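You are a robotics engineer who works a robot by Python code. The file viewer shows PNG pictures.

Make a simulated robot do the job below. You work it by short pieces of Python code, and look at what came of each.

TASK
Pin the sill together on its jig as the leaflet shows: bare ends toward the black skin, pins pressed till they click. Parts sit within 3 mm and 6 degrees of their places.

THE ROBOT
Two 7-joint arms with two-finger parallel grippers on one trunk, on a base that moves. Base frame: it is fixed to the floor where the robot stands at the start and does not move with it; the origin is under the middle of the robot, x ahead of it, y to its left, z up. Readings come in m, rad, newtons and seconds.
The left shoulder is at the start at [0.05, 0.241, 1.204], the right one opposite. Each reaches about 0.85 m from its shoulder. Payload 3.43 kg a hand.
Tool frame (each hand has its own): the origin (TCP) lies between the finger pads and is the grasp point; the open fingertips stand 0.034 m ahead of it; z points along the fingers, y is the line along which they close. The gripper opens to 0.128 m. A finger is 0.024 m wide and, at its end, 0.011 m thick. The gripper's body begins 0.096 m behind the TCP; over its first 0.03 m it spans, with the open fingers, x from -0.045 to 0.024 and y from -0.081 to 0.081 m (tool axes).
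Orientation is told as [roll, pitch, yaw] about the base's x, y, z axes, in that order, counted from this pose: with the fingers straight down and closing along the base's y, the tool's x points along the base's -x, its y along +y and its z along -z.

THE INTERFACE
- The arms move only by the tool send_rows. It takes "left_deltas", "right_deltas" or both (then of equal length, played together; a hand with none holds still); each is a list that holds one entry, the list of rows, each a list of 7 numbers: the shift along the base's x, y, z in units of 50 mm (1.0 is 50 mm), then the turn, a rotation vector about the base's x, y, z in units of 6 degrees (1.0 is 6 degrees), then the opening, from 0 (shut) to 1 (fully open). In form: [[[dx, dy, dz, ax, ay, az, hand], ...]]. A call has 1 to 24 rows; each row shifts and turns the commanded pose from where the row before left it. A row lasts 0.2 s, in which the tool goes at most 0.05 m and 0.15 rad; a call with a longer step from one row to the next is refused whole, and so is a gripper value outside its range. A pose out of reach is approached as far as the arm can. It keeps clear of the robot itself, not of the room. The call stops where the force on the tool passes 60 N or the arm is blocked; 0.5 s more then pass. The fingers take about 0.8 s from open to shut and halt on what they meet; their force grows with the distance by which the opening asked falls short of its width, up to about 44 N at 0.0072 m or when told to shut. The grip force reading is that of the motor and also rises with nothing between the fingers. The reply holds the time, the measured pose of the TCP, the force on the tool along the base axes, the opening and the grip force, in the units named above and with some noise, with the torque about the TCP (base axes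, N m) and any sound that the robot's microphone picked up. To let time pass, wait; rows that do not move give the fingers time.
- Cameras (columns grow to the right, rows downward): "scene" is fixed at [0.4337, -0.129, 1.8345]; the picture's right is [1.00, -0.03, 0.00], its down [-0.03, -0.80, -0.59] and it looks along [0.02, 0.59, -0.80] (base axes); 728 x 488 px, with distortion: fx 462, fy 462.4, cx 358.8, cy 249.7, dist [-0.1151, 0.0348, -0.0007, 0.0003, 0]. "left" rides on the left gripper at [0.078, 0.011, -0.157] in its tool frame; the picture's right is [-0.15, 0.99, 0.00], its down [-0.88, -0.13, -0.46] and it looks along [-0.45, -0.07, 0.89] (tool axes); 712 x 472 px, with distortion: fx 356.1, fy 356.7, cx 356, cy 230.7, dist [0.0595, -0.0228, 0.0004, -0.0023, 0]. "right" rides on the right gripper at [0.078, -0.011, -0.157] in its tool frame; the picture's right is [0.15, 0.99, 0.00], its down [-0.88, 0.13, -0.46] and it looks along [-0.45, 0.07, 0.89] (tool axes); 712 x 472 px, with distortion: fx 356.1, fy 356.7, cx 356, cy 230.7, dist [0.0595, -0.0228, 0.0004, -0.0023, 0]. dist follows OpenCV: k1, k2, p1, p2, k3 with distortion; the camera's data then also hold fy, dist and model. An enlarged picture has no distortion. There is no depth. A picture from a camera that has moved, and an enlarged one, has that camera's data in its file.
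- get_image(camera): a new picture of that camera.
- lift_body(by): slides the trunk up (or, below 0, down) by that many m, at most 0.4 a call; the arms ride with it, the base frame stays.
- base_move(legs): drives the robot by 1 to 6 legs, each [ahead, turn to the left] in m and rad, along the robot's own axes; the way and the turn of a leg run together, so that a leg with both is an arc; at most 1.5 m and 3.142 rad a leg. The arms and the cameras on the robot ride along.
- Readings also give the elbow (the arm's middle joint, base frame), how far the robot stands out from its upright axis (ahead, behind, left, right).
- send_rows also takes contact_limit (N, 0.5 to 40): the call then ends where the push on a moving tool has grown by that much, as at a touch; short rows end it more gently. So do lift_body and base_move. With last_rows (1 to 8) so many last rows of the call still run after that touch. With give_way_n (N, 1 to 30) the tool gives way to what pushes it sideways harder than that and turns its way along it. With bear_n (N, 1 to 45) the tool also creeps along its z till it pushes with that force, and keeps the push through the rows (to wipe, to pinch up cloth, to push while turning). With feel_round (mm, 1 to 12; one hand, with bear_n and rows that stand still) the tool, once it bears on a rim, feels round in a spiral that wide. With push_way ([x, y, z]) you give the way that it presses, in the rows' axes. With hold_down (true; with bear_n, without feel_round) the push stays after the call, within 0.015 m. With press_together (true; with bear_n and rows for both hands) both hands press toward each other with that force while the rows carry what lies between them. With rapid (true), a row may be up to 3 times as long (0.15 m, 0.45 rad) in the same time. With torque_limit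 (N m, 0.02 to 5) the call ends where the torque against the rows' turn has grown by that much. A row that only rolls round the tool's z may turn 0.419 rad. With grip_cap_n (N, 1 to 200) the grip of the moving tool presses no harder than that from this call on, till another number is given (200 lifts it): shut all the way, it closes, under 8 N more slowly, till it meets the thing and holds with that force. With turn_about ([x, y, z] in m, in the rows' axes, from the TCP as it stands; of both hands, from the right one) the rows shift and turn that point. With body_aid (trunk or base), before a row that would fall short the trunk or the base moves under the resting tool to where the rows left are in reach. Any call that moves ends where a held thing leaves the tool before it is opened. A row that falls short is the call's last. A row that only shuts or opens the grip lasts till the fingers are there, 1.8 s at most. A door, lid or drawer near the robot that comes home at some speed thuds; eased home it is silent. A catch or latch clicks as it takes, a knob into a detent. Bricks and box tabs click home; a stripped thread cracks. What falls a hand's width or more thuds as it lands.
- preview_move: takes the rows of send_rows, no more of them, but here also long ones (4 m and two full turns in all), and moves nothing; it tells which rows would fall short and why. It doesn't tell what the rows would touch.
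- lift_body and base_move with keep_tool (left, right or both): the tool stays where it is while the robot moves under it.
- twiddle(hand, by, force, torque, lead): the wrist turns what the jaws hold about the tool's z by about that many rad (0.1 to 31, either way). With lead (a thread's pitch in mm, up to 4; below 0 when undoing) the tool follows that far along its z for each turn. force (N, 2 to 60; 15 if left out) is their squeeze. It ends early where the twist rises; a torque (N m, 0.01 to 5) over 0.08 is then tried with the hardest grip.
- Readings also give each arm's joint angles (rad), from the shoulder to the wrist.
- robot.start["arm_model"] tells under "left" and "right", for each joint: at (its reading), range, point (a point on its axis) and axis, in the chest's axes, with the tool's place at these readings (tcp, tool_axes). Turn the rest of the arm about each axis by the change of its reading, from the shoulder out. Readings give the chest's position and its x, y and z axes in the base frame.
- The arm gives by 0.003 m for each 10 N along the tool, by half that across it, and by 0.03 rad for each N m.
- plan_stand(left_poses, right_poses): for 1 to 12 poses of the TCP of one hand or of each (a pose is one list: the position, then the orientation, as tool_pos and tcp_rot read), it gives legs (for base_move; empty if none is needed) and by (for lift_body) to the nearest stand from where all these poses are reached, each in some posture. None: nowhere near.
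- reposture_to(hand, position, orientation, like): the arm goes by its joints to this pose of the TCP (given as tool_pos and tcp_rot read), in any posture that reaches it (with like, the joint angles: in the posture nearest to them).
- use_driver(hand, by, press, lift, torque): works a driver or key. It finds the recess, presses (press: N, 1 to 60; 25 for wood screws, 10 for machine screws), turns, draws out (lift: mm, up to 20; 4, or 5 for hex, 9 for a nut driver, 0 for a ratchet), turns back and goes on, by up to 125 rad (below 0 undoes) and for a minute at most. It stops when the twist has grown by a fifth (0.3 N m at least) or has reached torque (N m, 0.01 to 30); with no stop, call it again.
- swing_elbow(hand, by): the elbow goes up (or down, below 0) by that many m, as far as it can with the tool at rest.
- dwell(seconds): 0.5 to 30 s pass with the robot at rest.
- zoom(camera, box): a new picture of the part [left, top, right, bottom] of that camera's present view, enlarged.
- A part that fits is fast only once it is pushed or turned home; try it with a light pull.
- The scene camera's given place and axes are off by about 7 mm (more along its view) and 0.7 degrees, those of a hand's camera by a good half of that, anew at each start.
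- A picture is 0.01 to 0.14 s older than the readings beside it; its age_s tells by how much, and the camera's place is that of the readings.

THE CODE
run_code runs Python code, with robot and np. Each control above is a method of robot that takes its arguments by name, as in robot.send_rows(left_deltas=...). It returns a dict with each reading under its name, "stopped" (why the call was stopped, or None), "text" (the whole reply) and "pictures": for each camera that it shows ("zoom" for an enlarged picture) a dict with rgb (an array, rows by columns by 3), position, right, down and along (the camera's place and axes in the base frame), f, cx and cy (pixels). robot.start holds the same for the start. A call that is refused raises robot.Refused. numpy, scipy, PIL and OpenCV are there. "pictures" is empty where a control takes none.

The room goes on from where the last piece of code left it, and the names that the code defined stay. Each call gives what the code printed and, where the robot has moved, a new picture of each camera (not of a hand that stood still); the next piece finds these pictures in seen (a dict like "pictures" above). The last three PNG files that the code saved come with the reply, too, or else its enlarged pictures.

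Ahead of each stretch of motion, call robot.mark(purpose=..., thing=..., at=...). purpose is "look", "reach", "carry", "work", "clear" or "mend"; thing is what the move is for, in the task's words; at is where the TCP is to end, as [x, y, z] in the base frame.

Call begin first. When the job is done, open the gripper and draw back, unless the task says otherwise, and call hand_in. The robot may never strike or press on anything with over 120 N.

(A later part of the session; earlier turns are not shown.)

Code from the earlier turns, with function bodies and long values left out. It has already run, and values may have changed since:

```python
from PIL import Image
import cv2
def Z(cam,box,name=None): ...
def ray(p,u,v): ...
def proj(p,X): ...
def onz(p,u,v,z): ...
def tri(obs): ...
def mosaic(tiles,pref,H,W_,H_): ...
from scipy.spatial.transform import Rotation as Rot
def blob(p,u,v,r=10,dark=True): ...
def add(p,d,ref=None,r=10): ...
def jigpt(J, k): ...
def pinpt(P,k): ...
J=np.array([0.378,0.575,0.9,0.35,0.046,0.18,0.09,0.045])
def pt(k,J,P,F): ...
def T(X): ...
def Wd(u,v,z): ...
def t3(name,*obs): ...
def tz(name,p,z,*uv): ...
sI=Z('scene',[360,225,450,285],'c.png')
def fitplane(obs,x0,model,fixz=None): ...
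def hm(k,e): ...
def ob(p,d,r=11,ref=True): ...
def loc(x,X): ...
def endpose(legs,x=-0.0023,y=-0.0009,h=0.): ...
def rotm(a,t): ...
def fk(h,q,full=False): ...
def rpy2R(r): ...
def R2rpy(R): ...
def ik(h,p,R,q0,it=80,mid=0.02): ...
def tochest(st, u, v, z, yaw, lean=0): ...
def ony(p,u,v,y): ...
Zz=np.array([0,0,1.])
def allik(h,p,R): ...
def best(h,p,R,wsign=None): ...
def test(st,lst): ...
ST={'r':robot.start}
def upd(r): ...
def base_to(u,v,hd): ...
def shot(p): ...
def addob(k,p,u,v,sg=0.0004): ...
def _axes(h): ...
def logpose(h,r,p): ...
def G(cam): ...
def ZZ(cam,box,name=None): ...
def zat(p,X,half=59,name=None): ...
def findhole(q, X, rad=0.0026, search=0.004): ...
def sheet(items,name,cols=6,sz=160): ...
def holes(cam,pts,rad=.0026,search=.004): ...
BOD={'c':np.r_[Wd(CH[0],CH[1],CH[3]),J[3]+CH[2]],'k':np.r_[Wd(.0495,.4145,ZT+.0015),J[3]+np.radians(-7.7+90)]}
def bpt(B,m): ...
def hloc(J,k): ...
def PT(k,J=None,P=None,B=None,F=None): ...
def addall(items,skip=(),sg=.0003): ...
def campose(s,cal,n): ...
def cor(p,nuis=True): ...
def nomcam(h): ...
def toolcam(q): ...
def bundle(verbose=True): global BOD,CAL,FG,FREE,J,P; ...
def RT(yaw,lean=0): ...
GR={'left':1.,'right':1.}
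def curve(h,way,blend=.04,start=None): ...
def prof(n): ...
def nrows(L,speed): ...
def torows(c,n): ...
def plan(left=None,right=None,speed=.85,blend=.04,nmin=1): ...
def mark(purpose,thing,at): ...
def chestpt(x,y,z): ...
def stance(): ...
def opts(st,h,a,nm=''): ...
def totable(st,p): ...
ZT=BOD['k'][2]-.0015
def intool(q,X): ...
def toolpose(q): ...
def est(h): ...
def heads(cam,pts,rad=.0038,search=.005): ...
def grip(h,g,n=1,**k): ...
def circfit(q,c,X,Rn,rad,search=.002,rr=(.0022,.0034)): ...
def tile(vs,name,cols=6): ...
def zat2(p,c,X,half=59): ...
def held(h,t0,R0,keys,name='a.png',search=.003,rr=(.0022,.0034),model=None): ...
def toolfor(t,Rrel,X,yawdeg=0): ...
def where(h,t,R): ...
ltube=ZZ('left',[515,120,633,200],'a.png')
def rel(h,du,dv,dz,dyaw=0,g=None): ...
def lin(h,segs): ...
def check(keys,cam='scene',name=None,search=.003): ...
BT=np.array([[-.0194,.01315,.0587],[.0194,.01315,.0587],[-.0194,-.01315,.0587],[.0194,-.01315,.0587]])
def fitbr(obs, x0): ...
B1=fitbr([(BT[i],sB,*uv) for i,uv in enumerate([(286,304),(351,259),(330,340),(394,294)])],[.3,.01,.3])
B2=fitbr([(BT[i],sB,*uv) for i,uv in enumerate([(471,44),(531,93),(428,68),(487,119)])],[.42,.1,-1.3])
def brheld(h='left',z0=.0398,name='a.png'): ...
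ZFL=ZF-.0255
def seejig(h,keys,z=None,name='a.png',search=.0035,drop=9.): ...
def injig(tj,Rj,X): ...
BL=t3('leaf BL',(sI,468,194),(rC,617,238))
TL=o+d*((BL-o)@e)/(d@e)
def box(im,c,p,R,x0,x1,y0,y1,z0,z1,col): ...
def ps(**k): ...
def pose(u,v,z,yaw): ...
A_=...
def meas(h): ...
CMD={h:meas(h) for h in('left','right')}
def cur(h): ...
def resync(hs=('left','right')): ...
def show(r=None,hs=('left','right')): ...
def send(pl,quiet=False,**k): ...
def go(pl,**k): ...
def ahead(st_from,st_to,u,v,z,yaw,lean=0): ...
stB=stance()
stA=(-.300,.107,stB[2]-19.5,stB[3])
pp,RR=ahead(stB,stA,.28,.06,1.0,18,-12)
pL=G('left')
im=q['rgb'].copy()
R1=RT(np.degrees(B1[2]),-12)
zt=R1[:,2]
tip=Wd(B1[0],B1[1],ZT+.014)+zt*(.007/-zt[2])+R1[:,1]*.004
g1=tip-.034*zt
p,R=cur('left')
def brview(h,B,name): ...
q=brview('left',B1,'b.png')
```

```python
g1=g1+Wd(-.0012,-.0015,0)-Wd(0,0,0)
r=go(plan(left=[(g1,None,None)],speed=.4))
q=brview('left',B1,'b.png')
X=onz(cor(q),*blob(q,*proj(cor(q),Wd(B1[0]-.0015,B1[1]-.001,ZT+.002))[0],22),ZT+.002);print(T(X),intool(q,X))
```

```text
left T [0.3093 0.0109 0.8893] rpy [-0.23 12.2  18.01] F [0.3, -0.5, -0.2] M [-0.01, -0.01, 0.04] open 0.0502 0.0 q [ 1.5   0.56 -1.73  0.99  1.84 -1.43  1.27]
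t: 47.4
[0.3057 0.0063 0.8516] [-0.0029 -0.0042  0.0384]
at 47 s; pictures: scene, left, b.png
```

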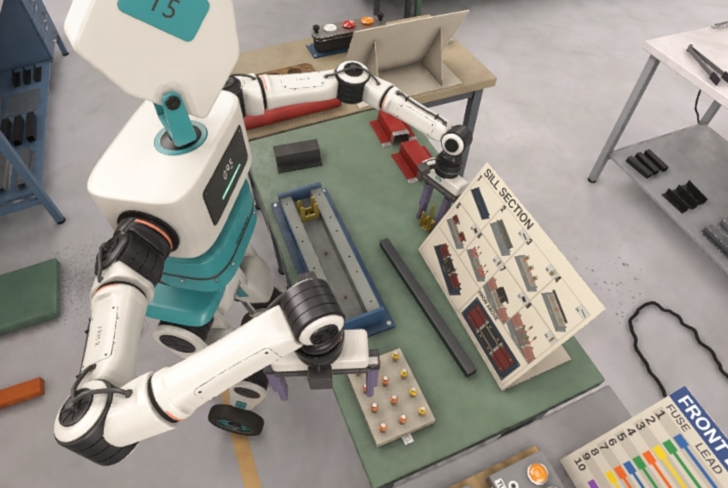

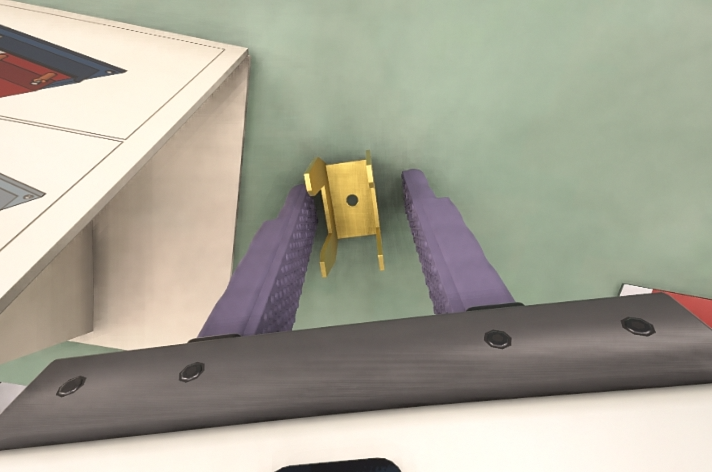

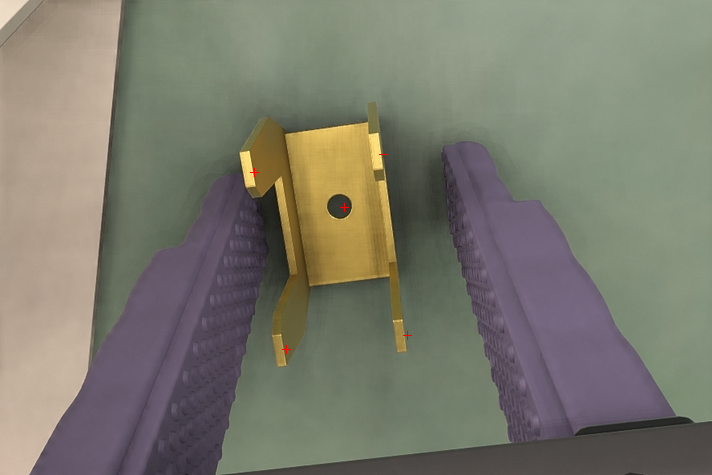

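```python
grip('left',.14)
def brheld2(X0,Rb,name='a.png',h='left'):
    p=G(h);q=zat2(p,toolcam(p),X0)
    uv,rad,sc,vis,Xf=circfit(q,toolcam(q),X0,Rb,0,.003,(.003,.004))
    print('hole in tool',Xf,'dia',round(rad*2000,2),round(sc,1))
    q=ZZ(h,[285,130,445,290]);im=q['rgb'].copy()
    for m in BT:
        u,v=proj(toolcam(q),Xf+Rb@(m-[0,0,.002]))[0];cv2.drawMarker(im,(int(round(u)),int(round(v))),(255,0,0),cv2.MARKER_CROSS,9,1)
    im[:200,:200]=vis;Image.fromarray(im).save(name);return Xf
Rb=RT(0,-12.15).T@rotm(Zz,J[3]);Xf=brheld2(np.array([-.0029,0,.0384]),Rb)
```

```text
left T [0.3092 0.0107 0.8894] rpy [ 0.17 11.86 18.07] F [0.1, 0.5, 0.0] M [0.02, 0.01, -0.01] open 0.0274 41.6 q [ 1.5   0.55 -1.74  0.99  1.83 -1.43  1.28]
t: 48.1
hole in tool [-0.0031 -0.      0.0384] dia 6.96 17.8
at 48 s; pictures: scene, left, a.png
```

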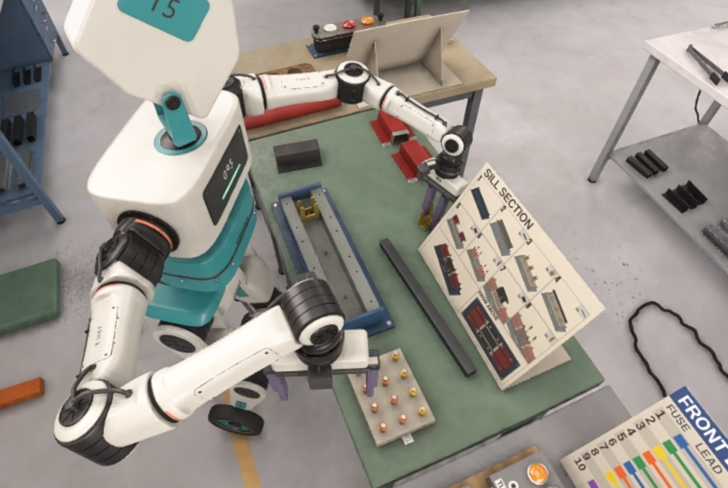

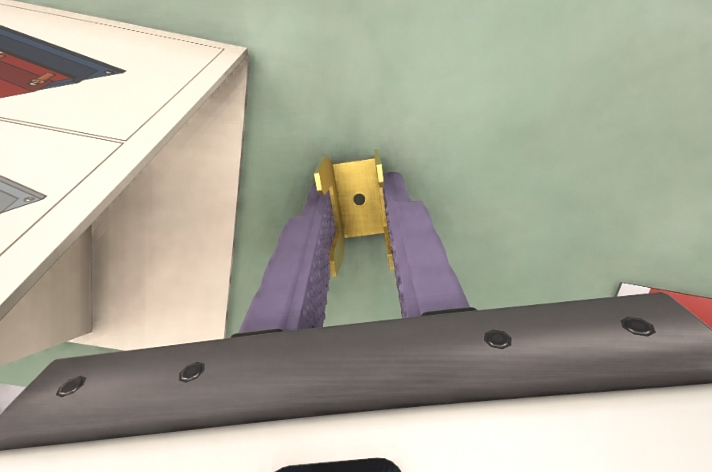

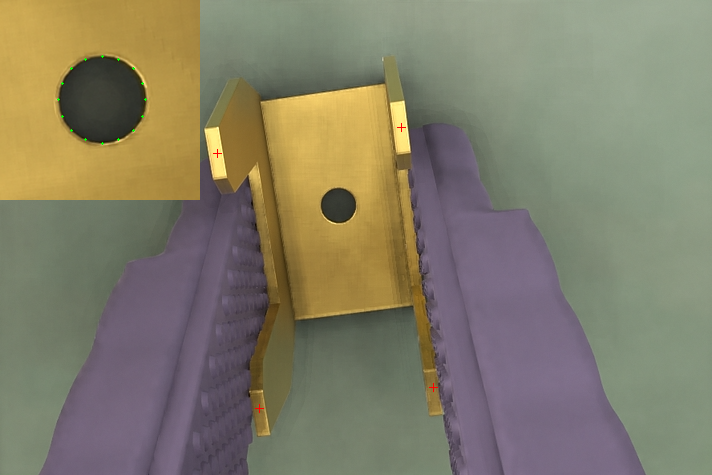

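```python
def carrybr(v,Xf,Rb,name,lift=(0,.006)):
    p,R=cur('left');Rp=rotm(Zz,J[3])@Rb.T;tgt=Wd(0,v,ZFL+.0205)-Rp@Xf
    mark('carry',name,tgt-[0,0,.0185])
    up=p+Wd(*lift,0)-Wd(0,0,0);up[2]=.975
    r=go(plan(left=[(up,None,None),(np.r_[tgt[:2],.975],Rp,None),(tgt,None,None)],blend=.03,speed=.8))
carrybr(0,Xf,Rb,'the second brass bracket')
tj,Rj=seejig('left',['n1','n2','n3','n4','f1','f2','f3'])
Xf=brheld2(Xf,Rb,'b.png');print('hole over',injig(tj,Rj,Xf),np.degrees(Rot.from_matrix(Rj.T@Rb).as_euler('xyz')))
```

```text
left T [0.0048 0.0012 0.9339] rpy [-0.17 12.32  0.08] F [-0.2, 0.7, -1.8] M [0.0, -0.07, 0.0] open 0.0274 41.3 q [ 1.62  0.58 -1.74  2.09  1.73 -1.32  2.04]
t: 51.2
jig seen off (tool axes) mm [-0.1  0.6  0.2] deg [-0.07  0.03  0.11] res [ 0.  -0.1  0.  -0.1  0.2  0.  -0.3 -0.1  0.   0.3]
hole in tool [-0.0031 -0.      0.0384] dia 7.04 15.5
hole over [ 0.0001  0.0006 -0.0057] [-0.1896  0.0469  0.2136]
at 51 s; pictures: scene, left, a.png, b.png
```

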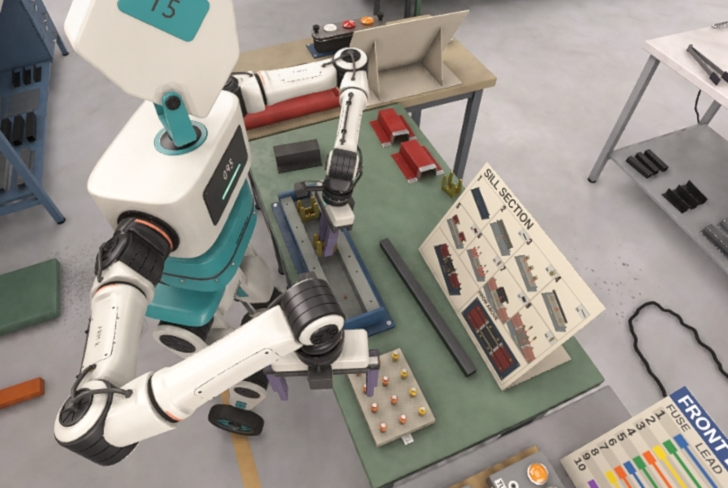

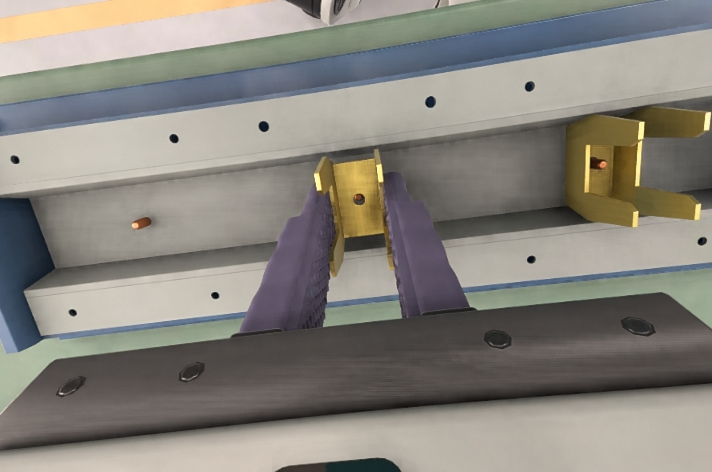

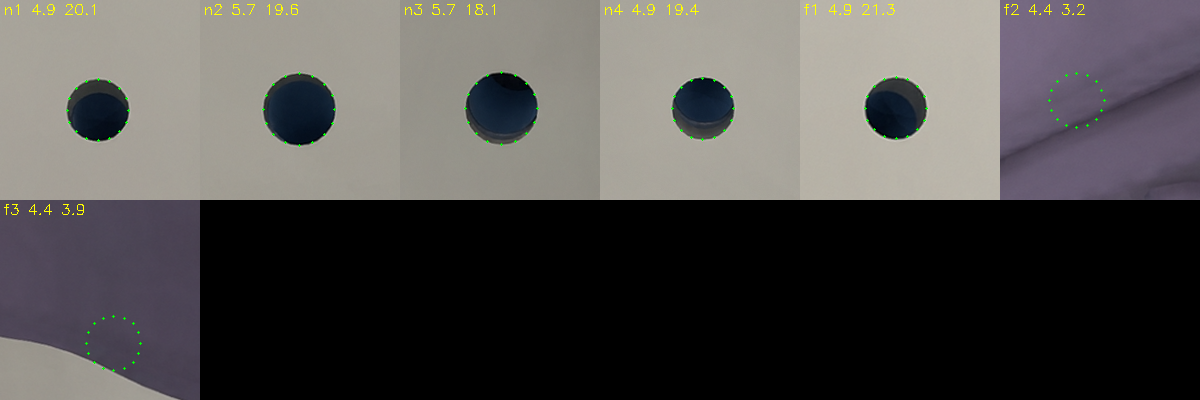

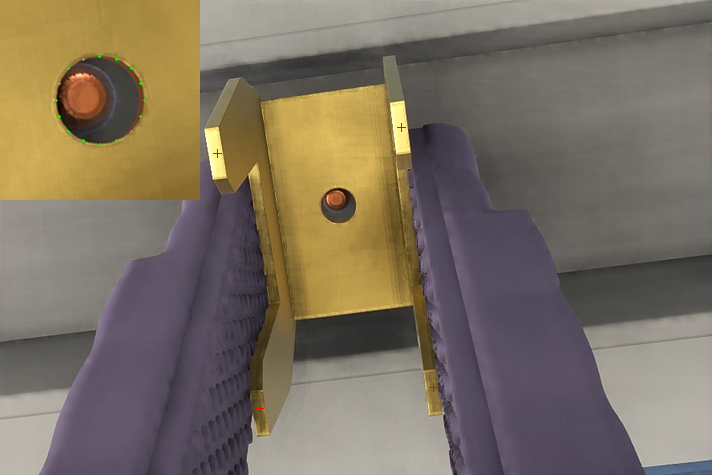

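```python
r=send(lin('left',[(-.0001,-.0005,-.003,-.2,1,None),(0,0,-.012,0,3,None),(0,0,-.005,0,3,None)]),contact_limit=4)
tj,Rj=seejig('left',['n1','n2','n3','n4','f1'])
q=ZZ('left',[285,130,445,290],'b.png');print('hole at',injig(tj,Rj,Xf))
sO=ZZ('scene',[390,165,480,240],'c.png')
```

```text
STOPPED: stopped in row 7 (left hand): the force on the tool changed by as much as was asked; the commanded pose now lies on the row's line, as far along as the tool got
left T [0.0056 0.0002 0.9157] rpy [-0.17 12.2   0.08] F [0.1, -0.3, -0.2] M [0.03, -0.04, -0.01] open 0.0274 41.6 q [ 1.59  0.57 -1.77  2.08  1.68 -1.3   2.04]
t: 53.2
jig seen off (tool axes) mm [0.5 0.7 0.2] deg [-0.07  0.09  0.11] res [ 0.5  0.1 -0.1 -0.1  0.3 -0.4 -0.3  0.1 -0.4  0.3]
hole at [-0.0002 -0.0004 -0.0241]
at 53 s; pictures: scene, left, a.png, b.png, c.png
```

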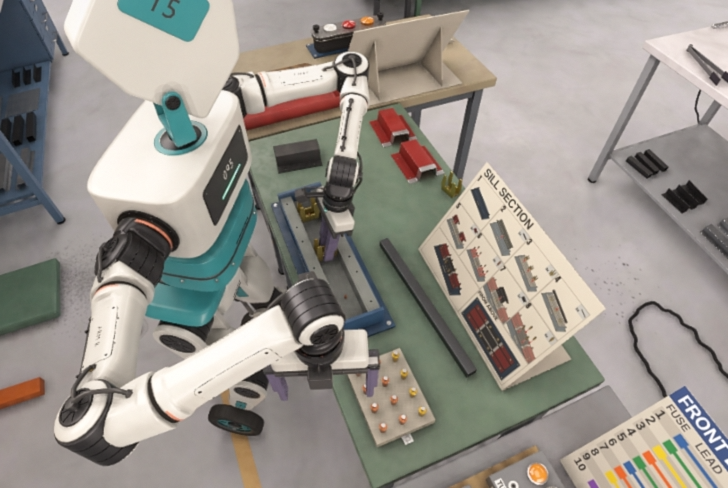

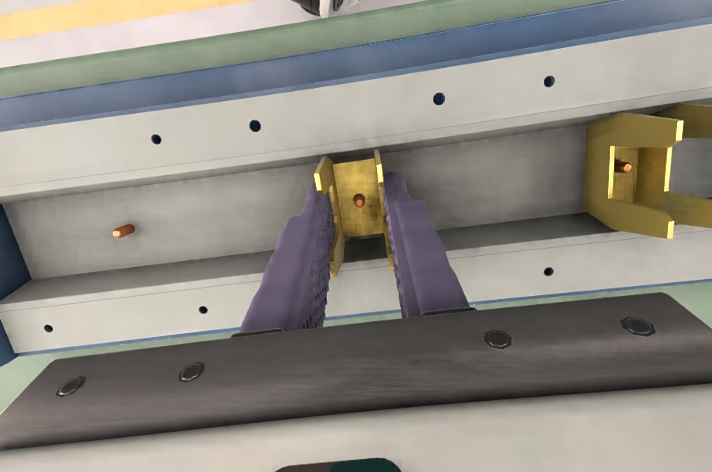

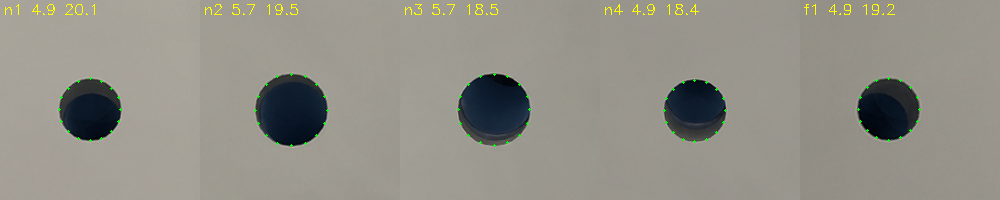

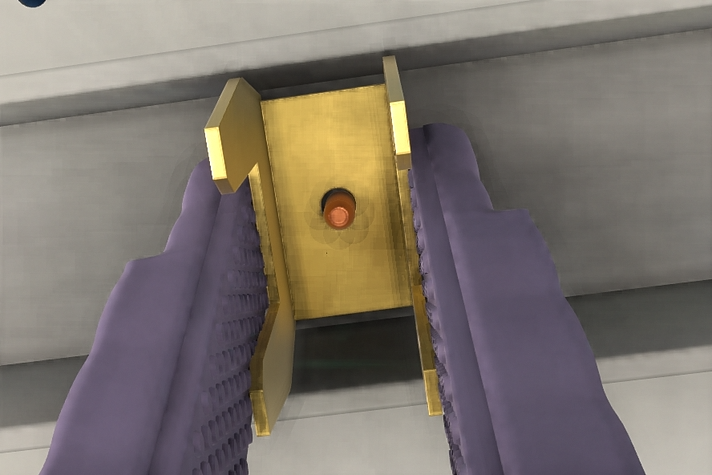

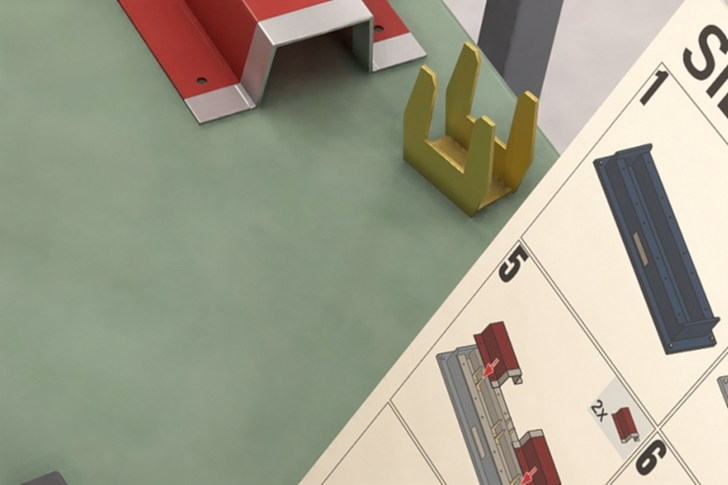

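```python
mark('clear','the second brass bracket',cur('left')[0]+[0,0,.07])
grip('left',.37,2,quiet=True)
R2=RT(np.degrees(B2[2]));g2=Wd(B2[0],B2[1],ZT+.0055+.034);p,R=cur('left')
mark('reach','the third brass bracket',g2)
r=go(plan(left=[(np.r_[p[:2],.995],None,None),(g2+[0,0,.09],R2,.39),(g2+[0,0,.064],None,None)],blend=.025))
q=brview('left',B2,'b.png')
X=Wd(B2[0],B2[1],ZT+.002);uv,rad,sc,vis,X2=circfit(q,cor(q),X,rotm(Zz,J[3]),0,.004,(.003,.004));print(T(X2),sc,intool(q,X2))
```

```text
left T [0.4235 0.099  0.9541] rpy [  0.06  -0.11 -76.47] F [-0.4, 0.5, 0.0] M [-0.02, -0.01, 0.0] open 0.0494 0.1 q [ 1.55  0.6  -1.59  0.74  1.58 -1.54 -0.64]
t: 57.9
[0.4212 0.0991 0.8516] 17.44753763155855 [-0.0002 -0.0009  0.1016]
at 58 s; pictures: scene, left, b.png
```

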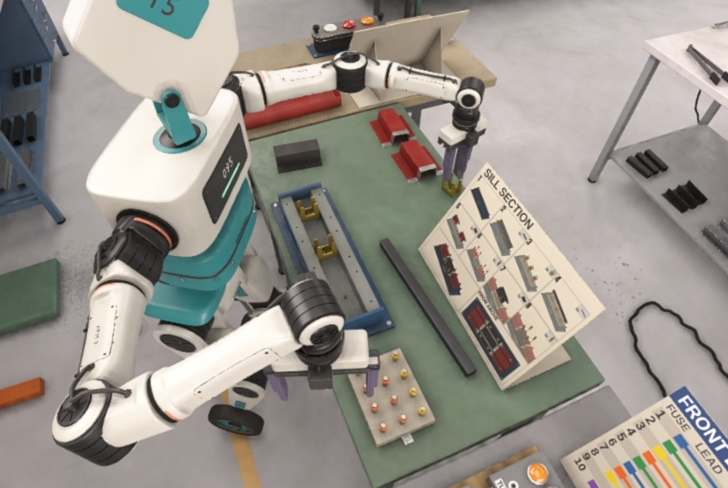

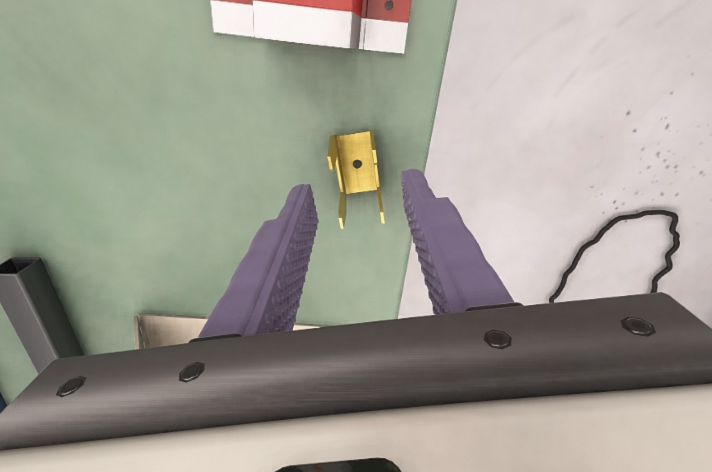

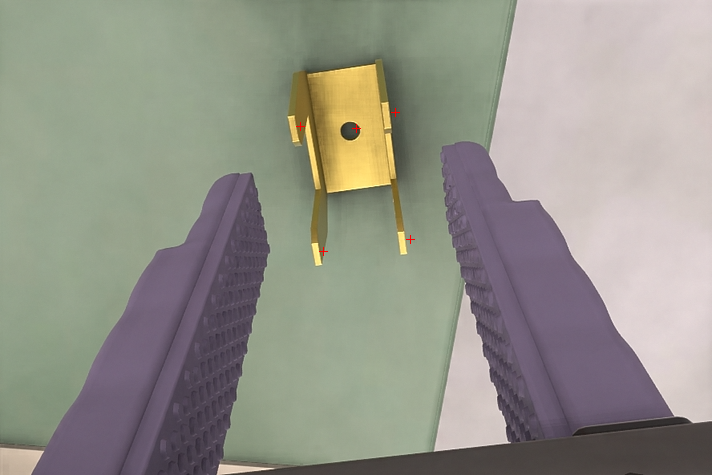

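```python
p,R=cur('left');g2=np.r_[(p+R@[0,-.0009,0])[:2],ZT+.0395]
r=go(plan(left=[(g2,R2,None)],speed=.45))
q=zat(G('left'),X2);uv,rad,sc,vis,X3=circfit(q,cor(q),X2,rotm(Zz,J[3]),0,.004,(.003,.004));Xt=intool(q,X3);print(T(X3),sc,Xt)
assert sc>12
grip('left',.14)
Rb=RT(0).T@rotm(Zz,J[3]);Xf=brheld2(Xt*[1,0,1],Rb)
```

```text
left T [0.4213 0.0991 0.8908] rpy [  0.06  -0.17 -76.35] F [0.0, 0.4, 0.7] M [0.05, 0.0, 0.02] open 0.0494 0.1 q [ 1.44  0.58 -1.57  0.7   1.56 -1.43 -0.65]
t: 59.2
[0.4213 0.0976 0.8516] 20.130728544988052 [-0.0012  0.0008  0.0382]
left T [0.4213 0.0992 0.8907] rpy [  0.06  -0.17 -76.35] F [0.6, -0.1, 1.2] M [-0.01, 0.0, 0.04] open 0.0277 43.4 q [ 1.44  0.58 -1.57  0.7   1.56 -1.43 -0.65]
t: 59.9
hole in tool [-0.0014 -0.0001  0.0382] dia 6.96 18.6
at 60 s; pictures: scene, left, a.png
```

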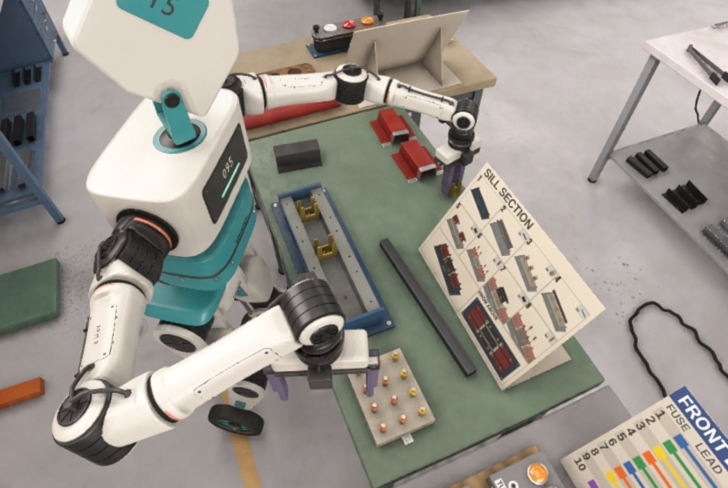

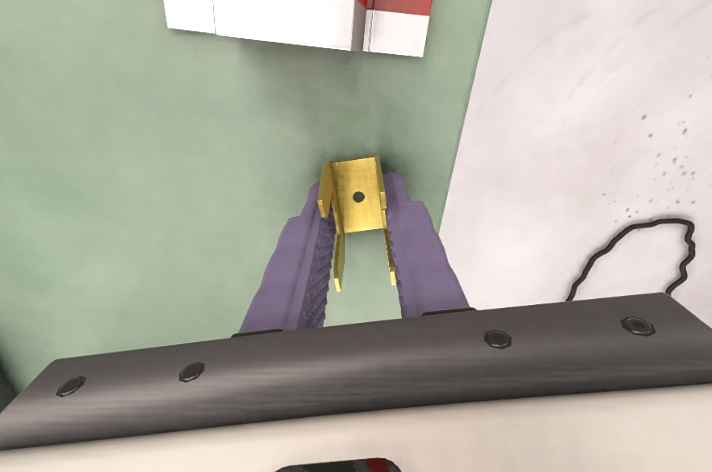

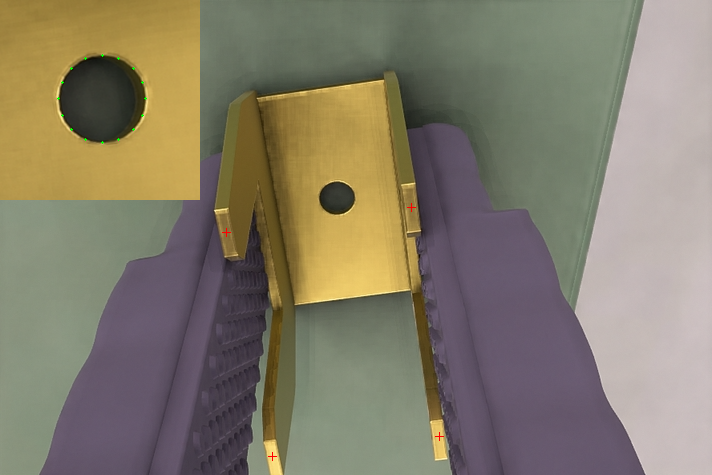

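```python
carrybr(-.14,Xf,Rb,'the third brass bracket',lift=(-.01,0))
tj,Rj=seejig('left',['n0','n1','n2','f2','n3','f3'])
Xf=brheld2(Xf,Rb,'b.png');o=injig(tj,Rj,Xf);e=np.degrees(Rot.from_matrix(Rj.T@Rb).as_euler('xyz'));print('hole over',o,e)
```

```text
left T [-0.0014 -0.1417  0.9337] rpy [ 0.17 -0.17 -0.32] F [0.5, -0.2, -1.8] M [0.0, 0.01, 0.01] open 0.0277 43.8 q [ 1.56  0.09 -1.64  1.64  1.55 -1.5   2.11]
t: 64.0
jig seen off (tool axes) mm [-0.3  0.4 -1.1] deg [-0.06 -0.01  0.07] res [-0.1  0.3  0.3 -0.4 -0.2  0.1  0.1 -0.3 -0.1  0.2]
hole in tool [-0.0015 -0.0001  0.0382] dia 6.96 16.9
hole over [ 0.0007 -0.1409 -0.0066] [ 0.0058 -0.1703 -0.2132]
at 64 s; pictures: scene, left, a.png, b.png
```

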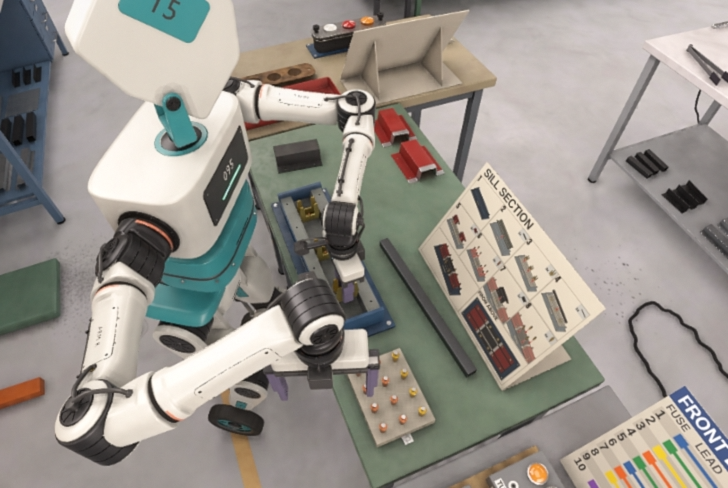

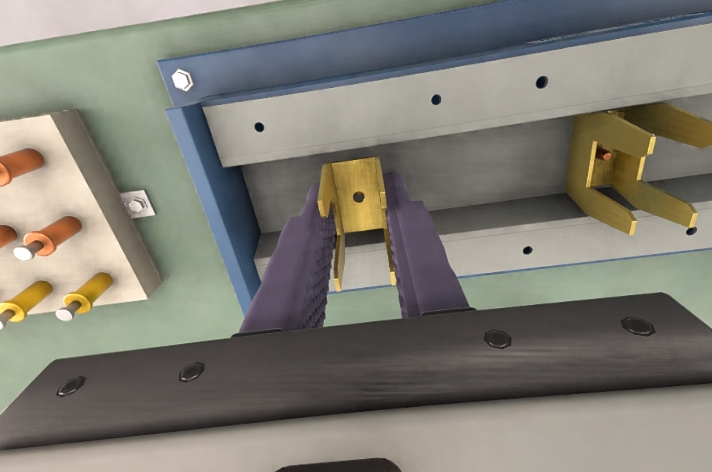

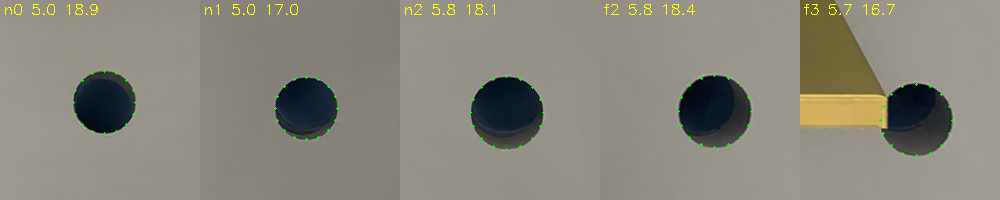

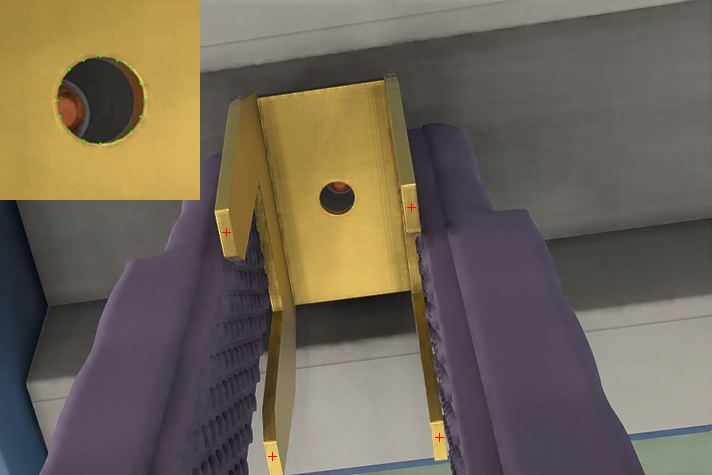

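```python
r=send(lin('left',[(-.0005,.0007,-.003,.2,1,None),(0,0,-.011,0,3,None),(0,0,-.005,0,3,None)]),contact_limit=4)
tj,Rj=seejig('left',['n0','n1','n2','f2'])
q=ZZ('left',[285,130,445,290],'b.png');print('hole at',injig(tj,Rj,Xf))
sI2=ZZ('scene',[360,225,450,285],'a.png');sQ2=ZZ('scene',[430,330,520,390],'c.png')
t3('tube top',(ltube,316,165),(sI,161,128));t3('tube top',(ltube,520,120),(sI,225,102));t3('tube bot',(ltube,220,121),(sI,158,169));
```

```text
STOPPED: stopped in row 7 (left hand): the force on the tool changed by as much as was asked; the commanded pose now lies on the row's line, as far along as the tool got
left T [-0.0013 -0.1421  0.9167] rpy [ 0.   -0.23  0.14] F [-0.7, 0.1, -0.4] M [0.03, -0.01, 0.01] open 0.0277 43.7 q [ 1.53  0.08 -1.66  1.64  1.52 -1.48  2.12]
t: 66.2
jig seen off (tool axes) mm [1.3 0.6 0.1] deg [0.05 0.1  0.09] res [ 0.2 -0.1 -0.2 -0.2 -0.3 -0.   0.3  0.4]
hole at [-0.0003 -0.1406 -0.0235]
tube top [ 0.1478 -0.0089  0.8744] [array([-3.1,  0.5]), array([ 0.7, -0.6])]
tube top [ 0.1716 -0.0068  0.8741] [array([-0.8,  0.2]), array([ 0.2, -0.2])]
tube bot [ 0.1473 -0.0087  0.8517] [array([ 0.5, -0.1]), array([-0.1,  0.1])]
at 66 s; pictures: scene, left, b.png, a.png, c.png
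```

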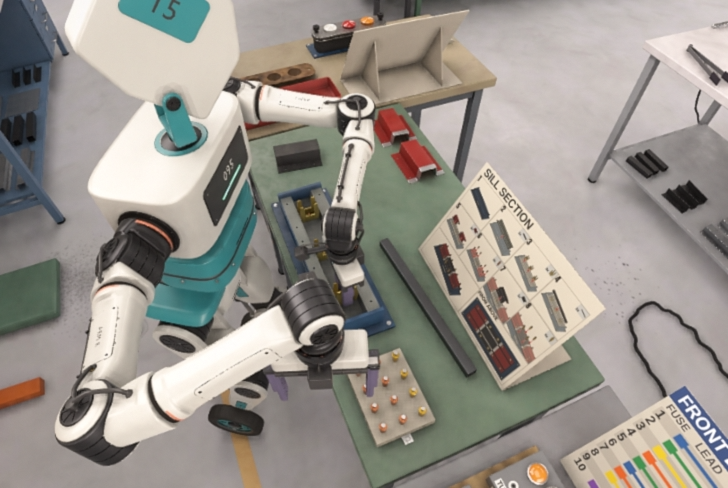

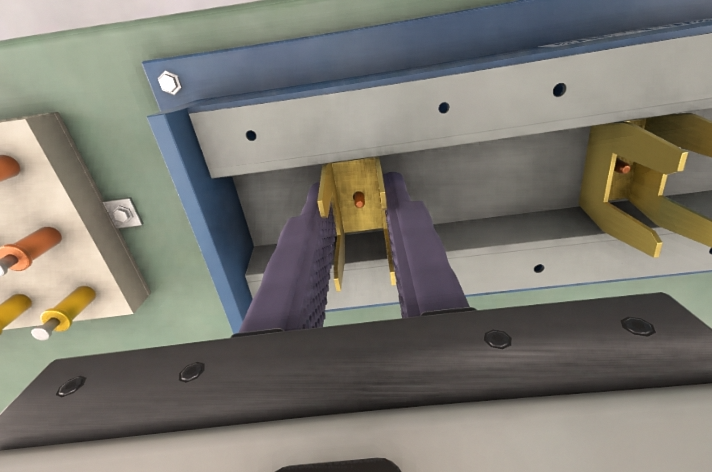

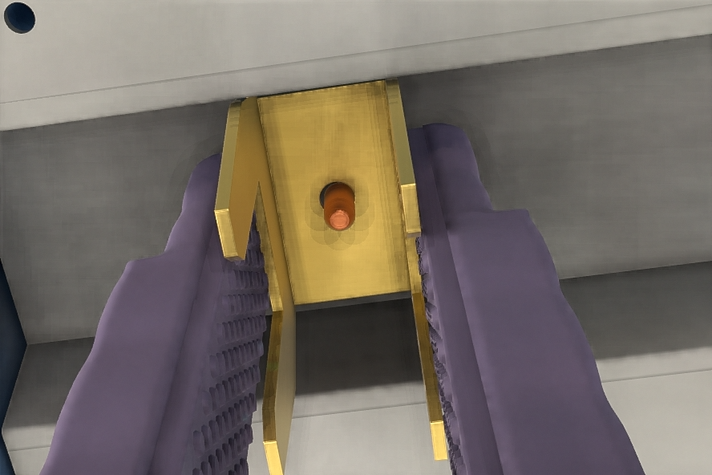

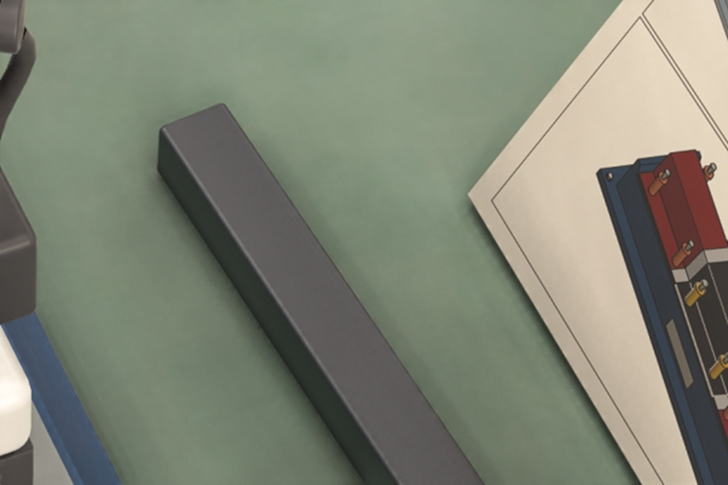

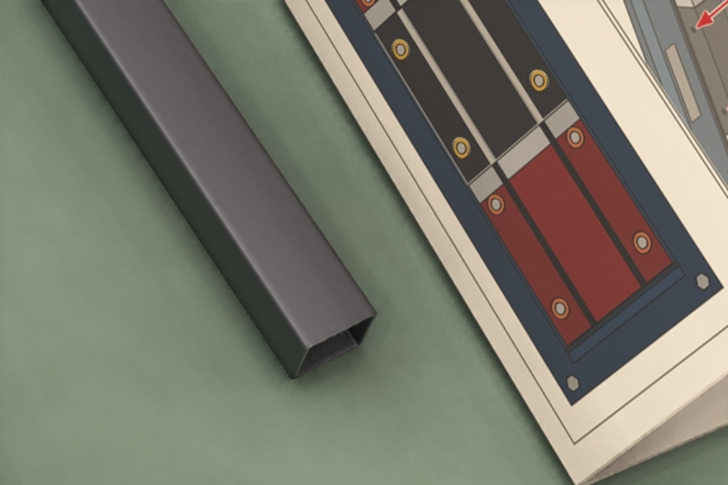

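```python
ea=tz('a',sI2,.8745,(161,128),(225,102)).mean(0);eb=tz('b',sQ2,.8745,(305,347),(376,314)).mean(0)
TC=(ea+eb)/2;td=(ea-eb)/np.linalg.norm(ea-eb);TL_=np.linalg.norm(ea-eb);tyaw=np.degrees(np.arctan2(td[1],td[0])-J[3])-90
print(T(TC),TL_,tyaw)
gt=TC-td*.036;gt[2]=ZT+.006+.034;Rt_=RT(-90+tyaw)
ra=BOD['ra'];Rra=RT(-90+np.degrees(ra[3]-J[3]));gra=np.r_[ra[:2],ZT+.014+.034]
mark('clear','the third brass bracket',cur('left')[0]+[0,0,.07])
grip('left',.37,2,quiet=True)
p,R=cur('left');pr,Rr=cur('right')
mark('reach','the black tube (right hand), and the far red skin (left hand)',gt)
pl=plan(left=[(np.r_[p[:2],1.0],None,.37),(gra+[0,0,.09],Rra,.66),(gra+[0,0,.06],None,None)],right=[(gt+[0,0,.11],Rt_,.38),(gt+[0,0,.045],None,None)],blend=.03,speed=.9)
print(len(pl['left_deltas'][0]));r=go(pl)
logpose('left',r,G('left'));logpose('right',r,G('right'))
```

```text
a [[0.1474, -0.0091, 0.8745], [0.1714, -0.0071, 0.8745]]
b [[0.1784, -0.4213, 0.8745], [0.2019, -0.4204, 0.8745]]
[ 0.1748 -0.2145  0.8745] 0.4138097754314032 4.25754561167318
20
left T [0.382  0.4236 0.9573] rpy [  0.11   0.11 -93.08] F [0.6, 0.5, -0.4] M [0.0, 0.02, -0.02] open 0.0849 0.0 q [ 1.44  1.4  -1.46  1.17  1.56 -1.54 -1.29]
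right T [ 0.1776 -0.2498  0.935 ] rpy [  0.23  -0.11 -85.86] F [-0.1, -0.6, 1.0] M [0.02, 0.01, -0.03] open 0.0493 0.0 q [ 1.58  0.04 -1.78  0.79 -1.41  1.43 -1.46]
t: 71.8
at 72 s; pictures: scene, right, left
```

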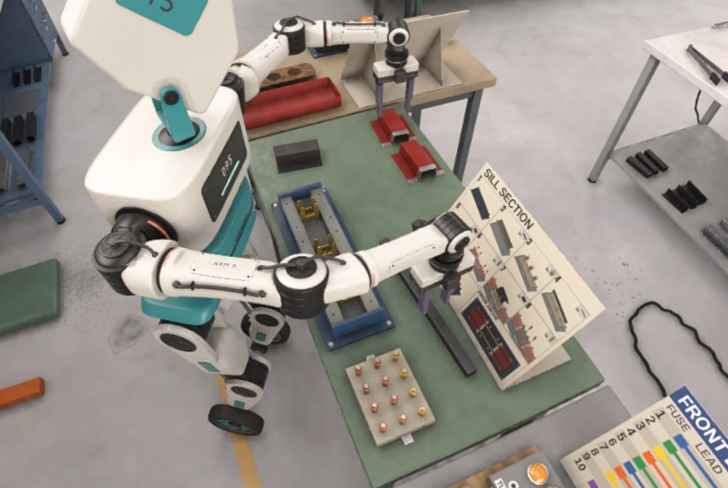

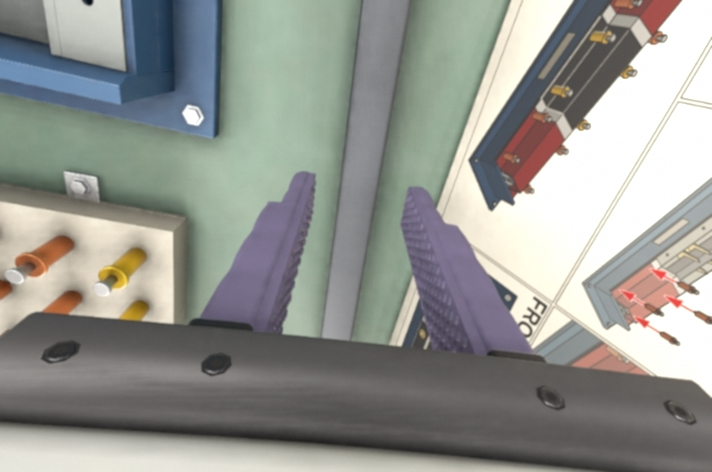

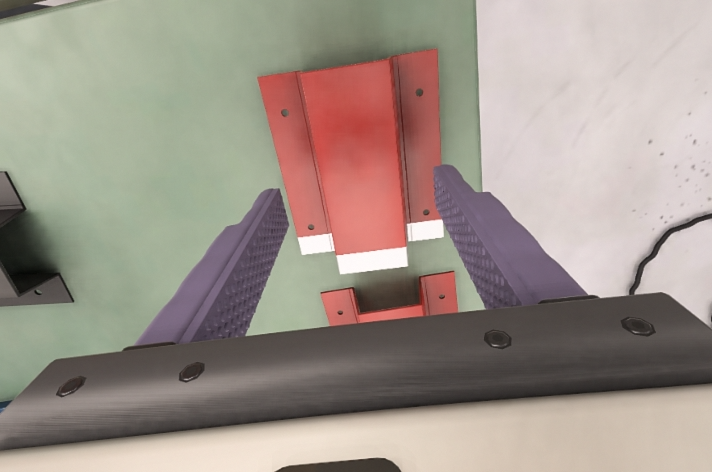

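```python
def line(im,c,A,B,col=(255,0,0)):
    for t in np.linspace(0,1,25):
        u,v=proj(c,A+(B-A)*t)[0]
        if abs(u)<1e4 and abs(v)<1e4: cv2.circle(im,(int(round(u)),int(round(v))),1,col,-1)
q=ZZ('right',[200,0,520,330]);im=q['rgb'].copy();tn=np.cross(td,Zz)
for s in(-1,1): line(im,cor(q),ea+tn*s*.0125,eb+tn*s*.0125)
Image.fromarray(im).save('b.png')
print('tube axis in tool',intool(q,TC-td*.036))
tp,tR=toolpose(G('left'));R0=tR.T@rotm(Zz,ra[3]);t0=tR.T@(ra[:3]-tp)
tA,RA=held('left',t0,R0,['n2','f2','n3','f3'],rr=(.0023,.003))
print(T(tp+tR@tA),np.degrees(Rot.from_matrix(rotm(Zz,-J[3])@tR@RA).as_euler('xyz')))
ZZ('left',[240,35,470,285],'c.png');
```

```text
tube axis in tool [-0.0007  0.0002  0.0587]
in tool [-0.0032  0.001   0.1057] turn deg [0.15 0.02 0.01] res [-0.1 -0.   0.4 -0.2 -0.1 -0.2 -0.1  0.3]
[0.382  0.4217 0.8516] [ 0.0164  0.1456 -3.107 ]
at 72 s; pictures: b.png, a.png, c.png
```

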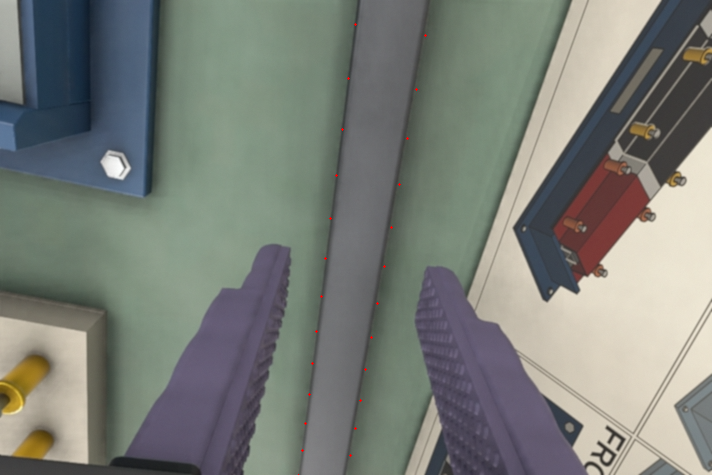

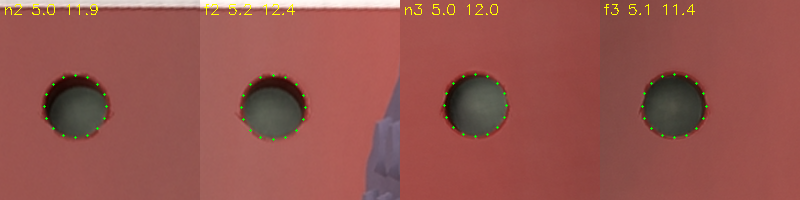

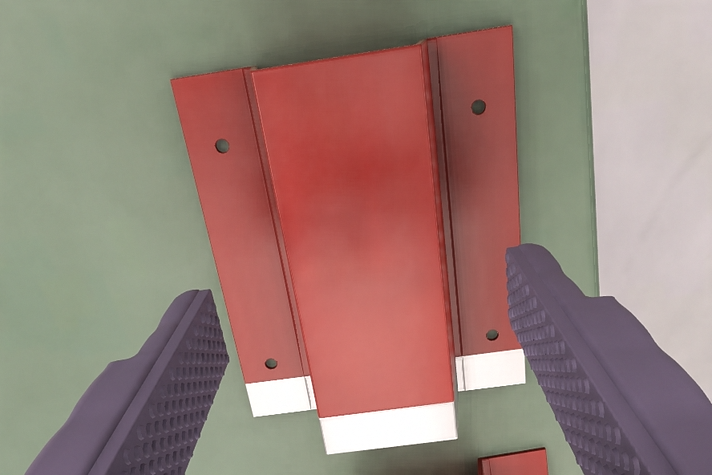

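```python
p,R=cur('left');gl=p+R@(tA-[0,0,.046])
pr,Rr=cur('right');gr=np.r_[pr[:2],ZT+.0405]
r=go(plan(left=[(gl,None,None)],right=[(gr,Rt_,None)],speed=.45))
q=ZZ('right',[200,0,520,330]);im=q['rgb'].copy()
for s in(-1,1): line(im,cor(q),ea+tn*s*.0125,eb+tn*s*.0125)
Image.fromarray(im).save('b.png')
tA,RA=held('left',np.array([0,0,.046]),RA,['n2','f2','n3','f3'],rr=(.0023,.003))
ea2=tz('a',ZZ('scene',[360,225,450,285],'c.png'),.8745,(161,128),(225,102))
```

```text
left T [0.385  0.4192 0.8982] rpy [  0.11   0.11 -93.08] F [0.4, 0.3, 0.8] M [-0.02, 0.01, -0.02] open 0.0849 0.1 q [ 1.31  1.36 -1.5   1.13  1.6  -1.38 -1.3 ]
right T [ 0.177  -0.2492  0.8909] rpy [  0.23   0.   -85.75] F [0.5, -0.6, -0.9] M [0.0, -0.01, 0.0] open 0.0493 0.1 q [ 1.51  0.02 -1.8   0.74 -1.44  1.36 -1.48]
t: 73.2
in tool [ 0.0003 -0.0009  0.046 ] turn deg [-0.05  0.07  0.01] res [ 0.2  0.  -0.3  0.1 -0.   0.   0.1 -0.2]
a [[0.1474, -0.0091, 0.8745], [0.1714, -0.0071, 0.8745]]
at 73 s; pictures: scene, right, left, b.png, a.png, c.png
```

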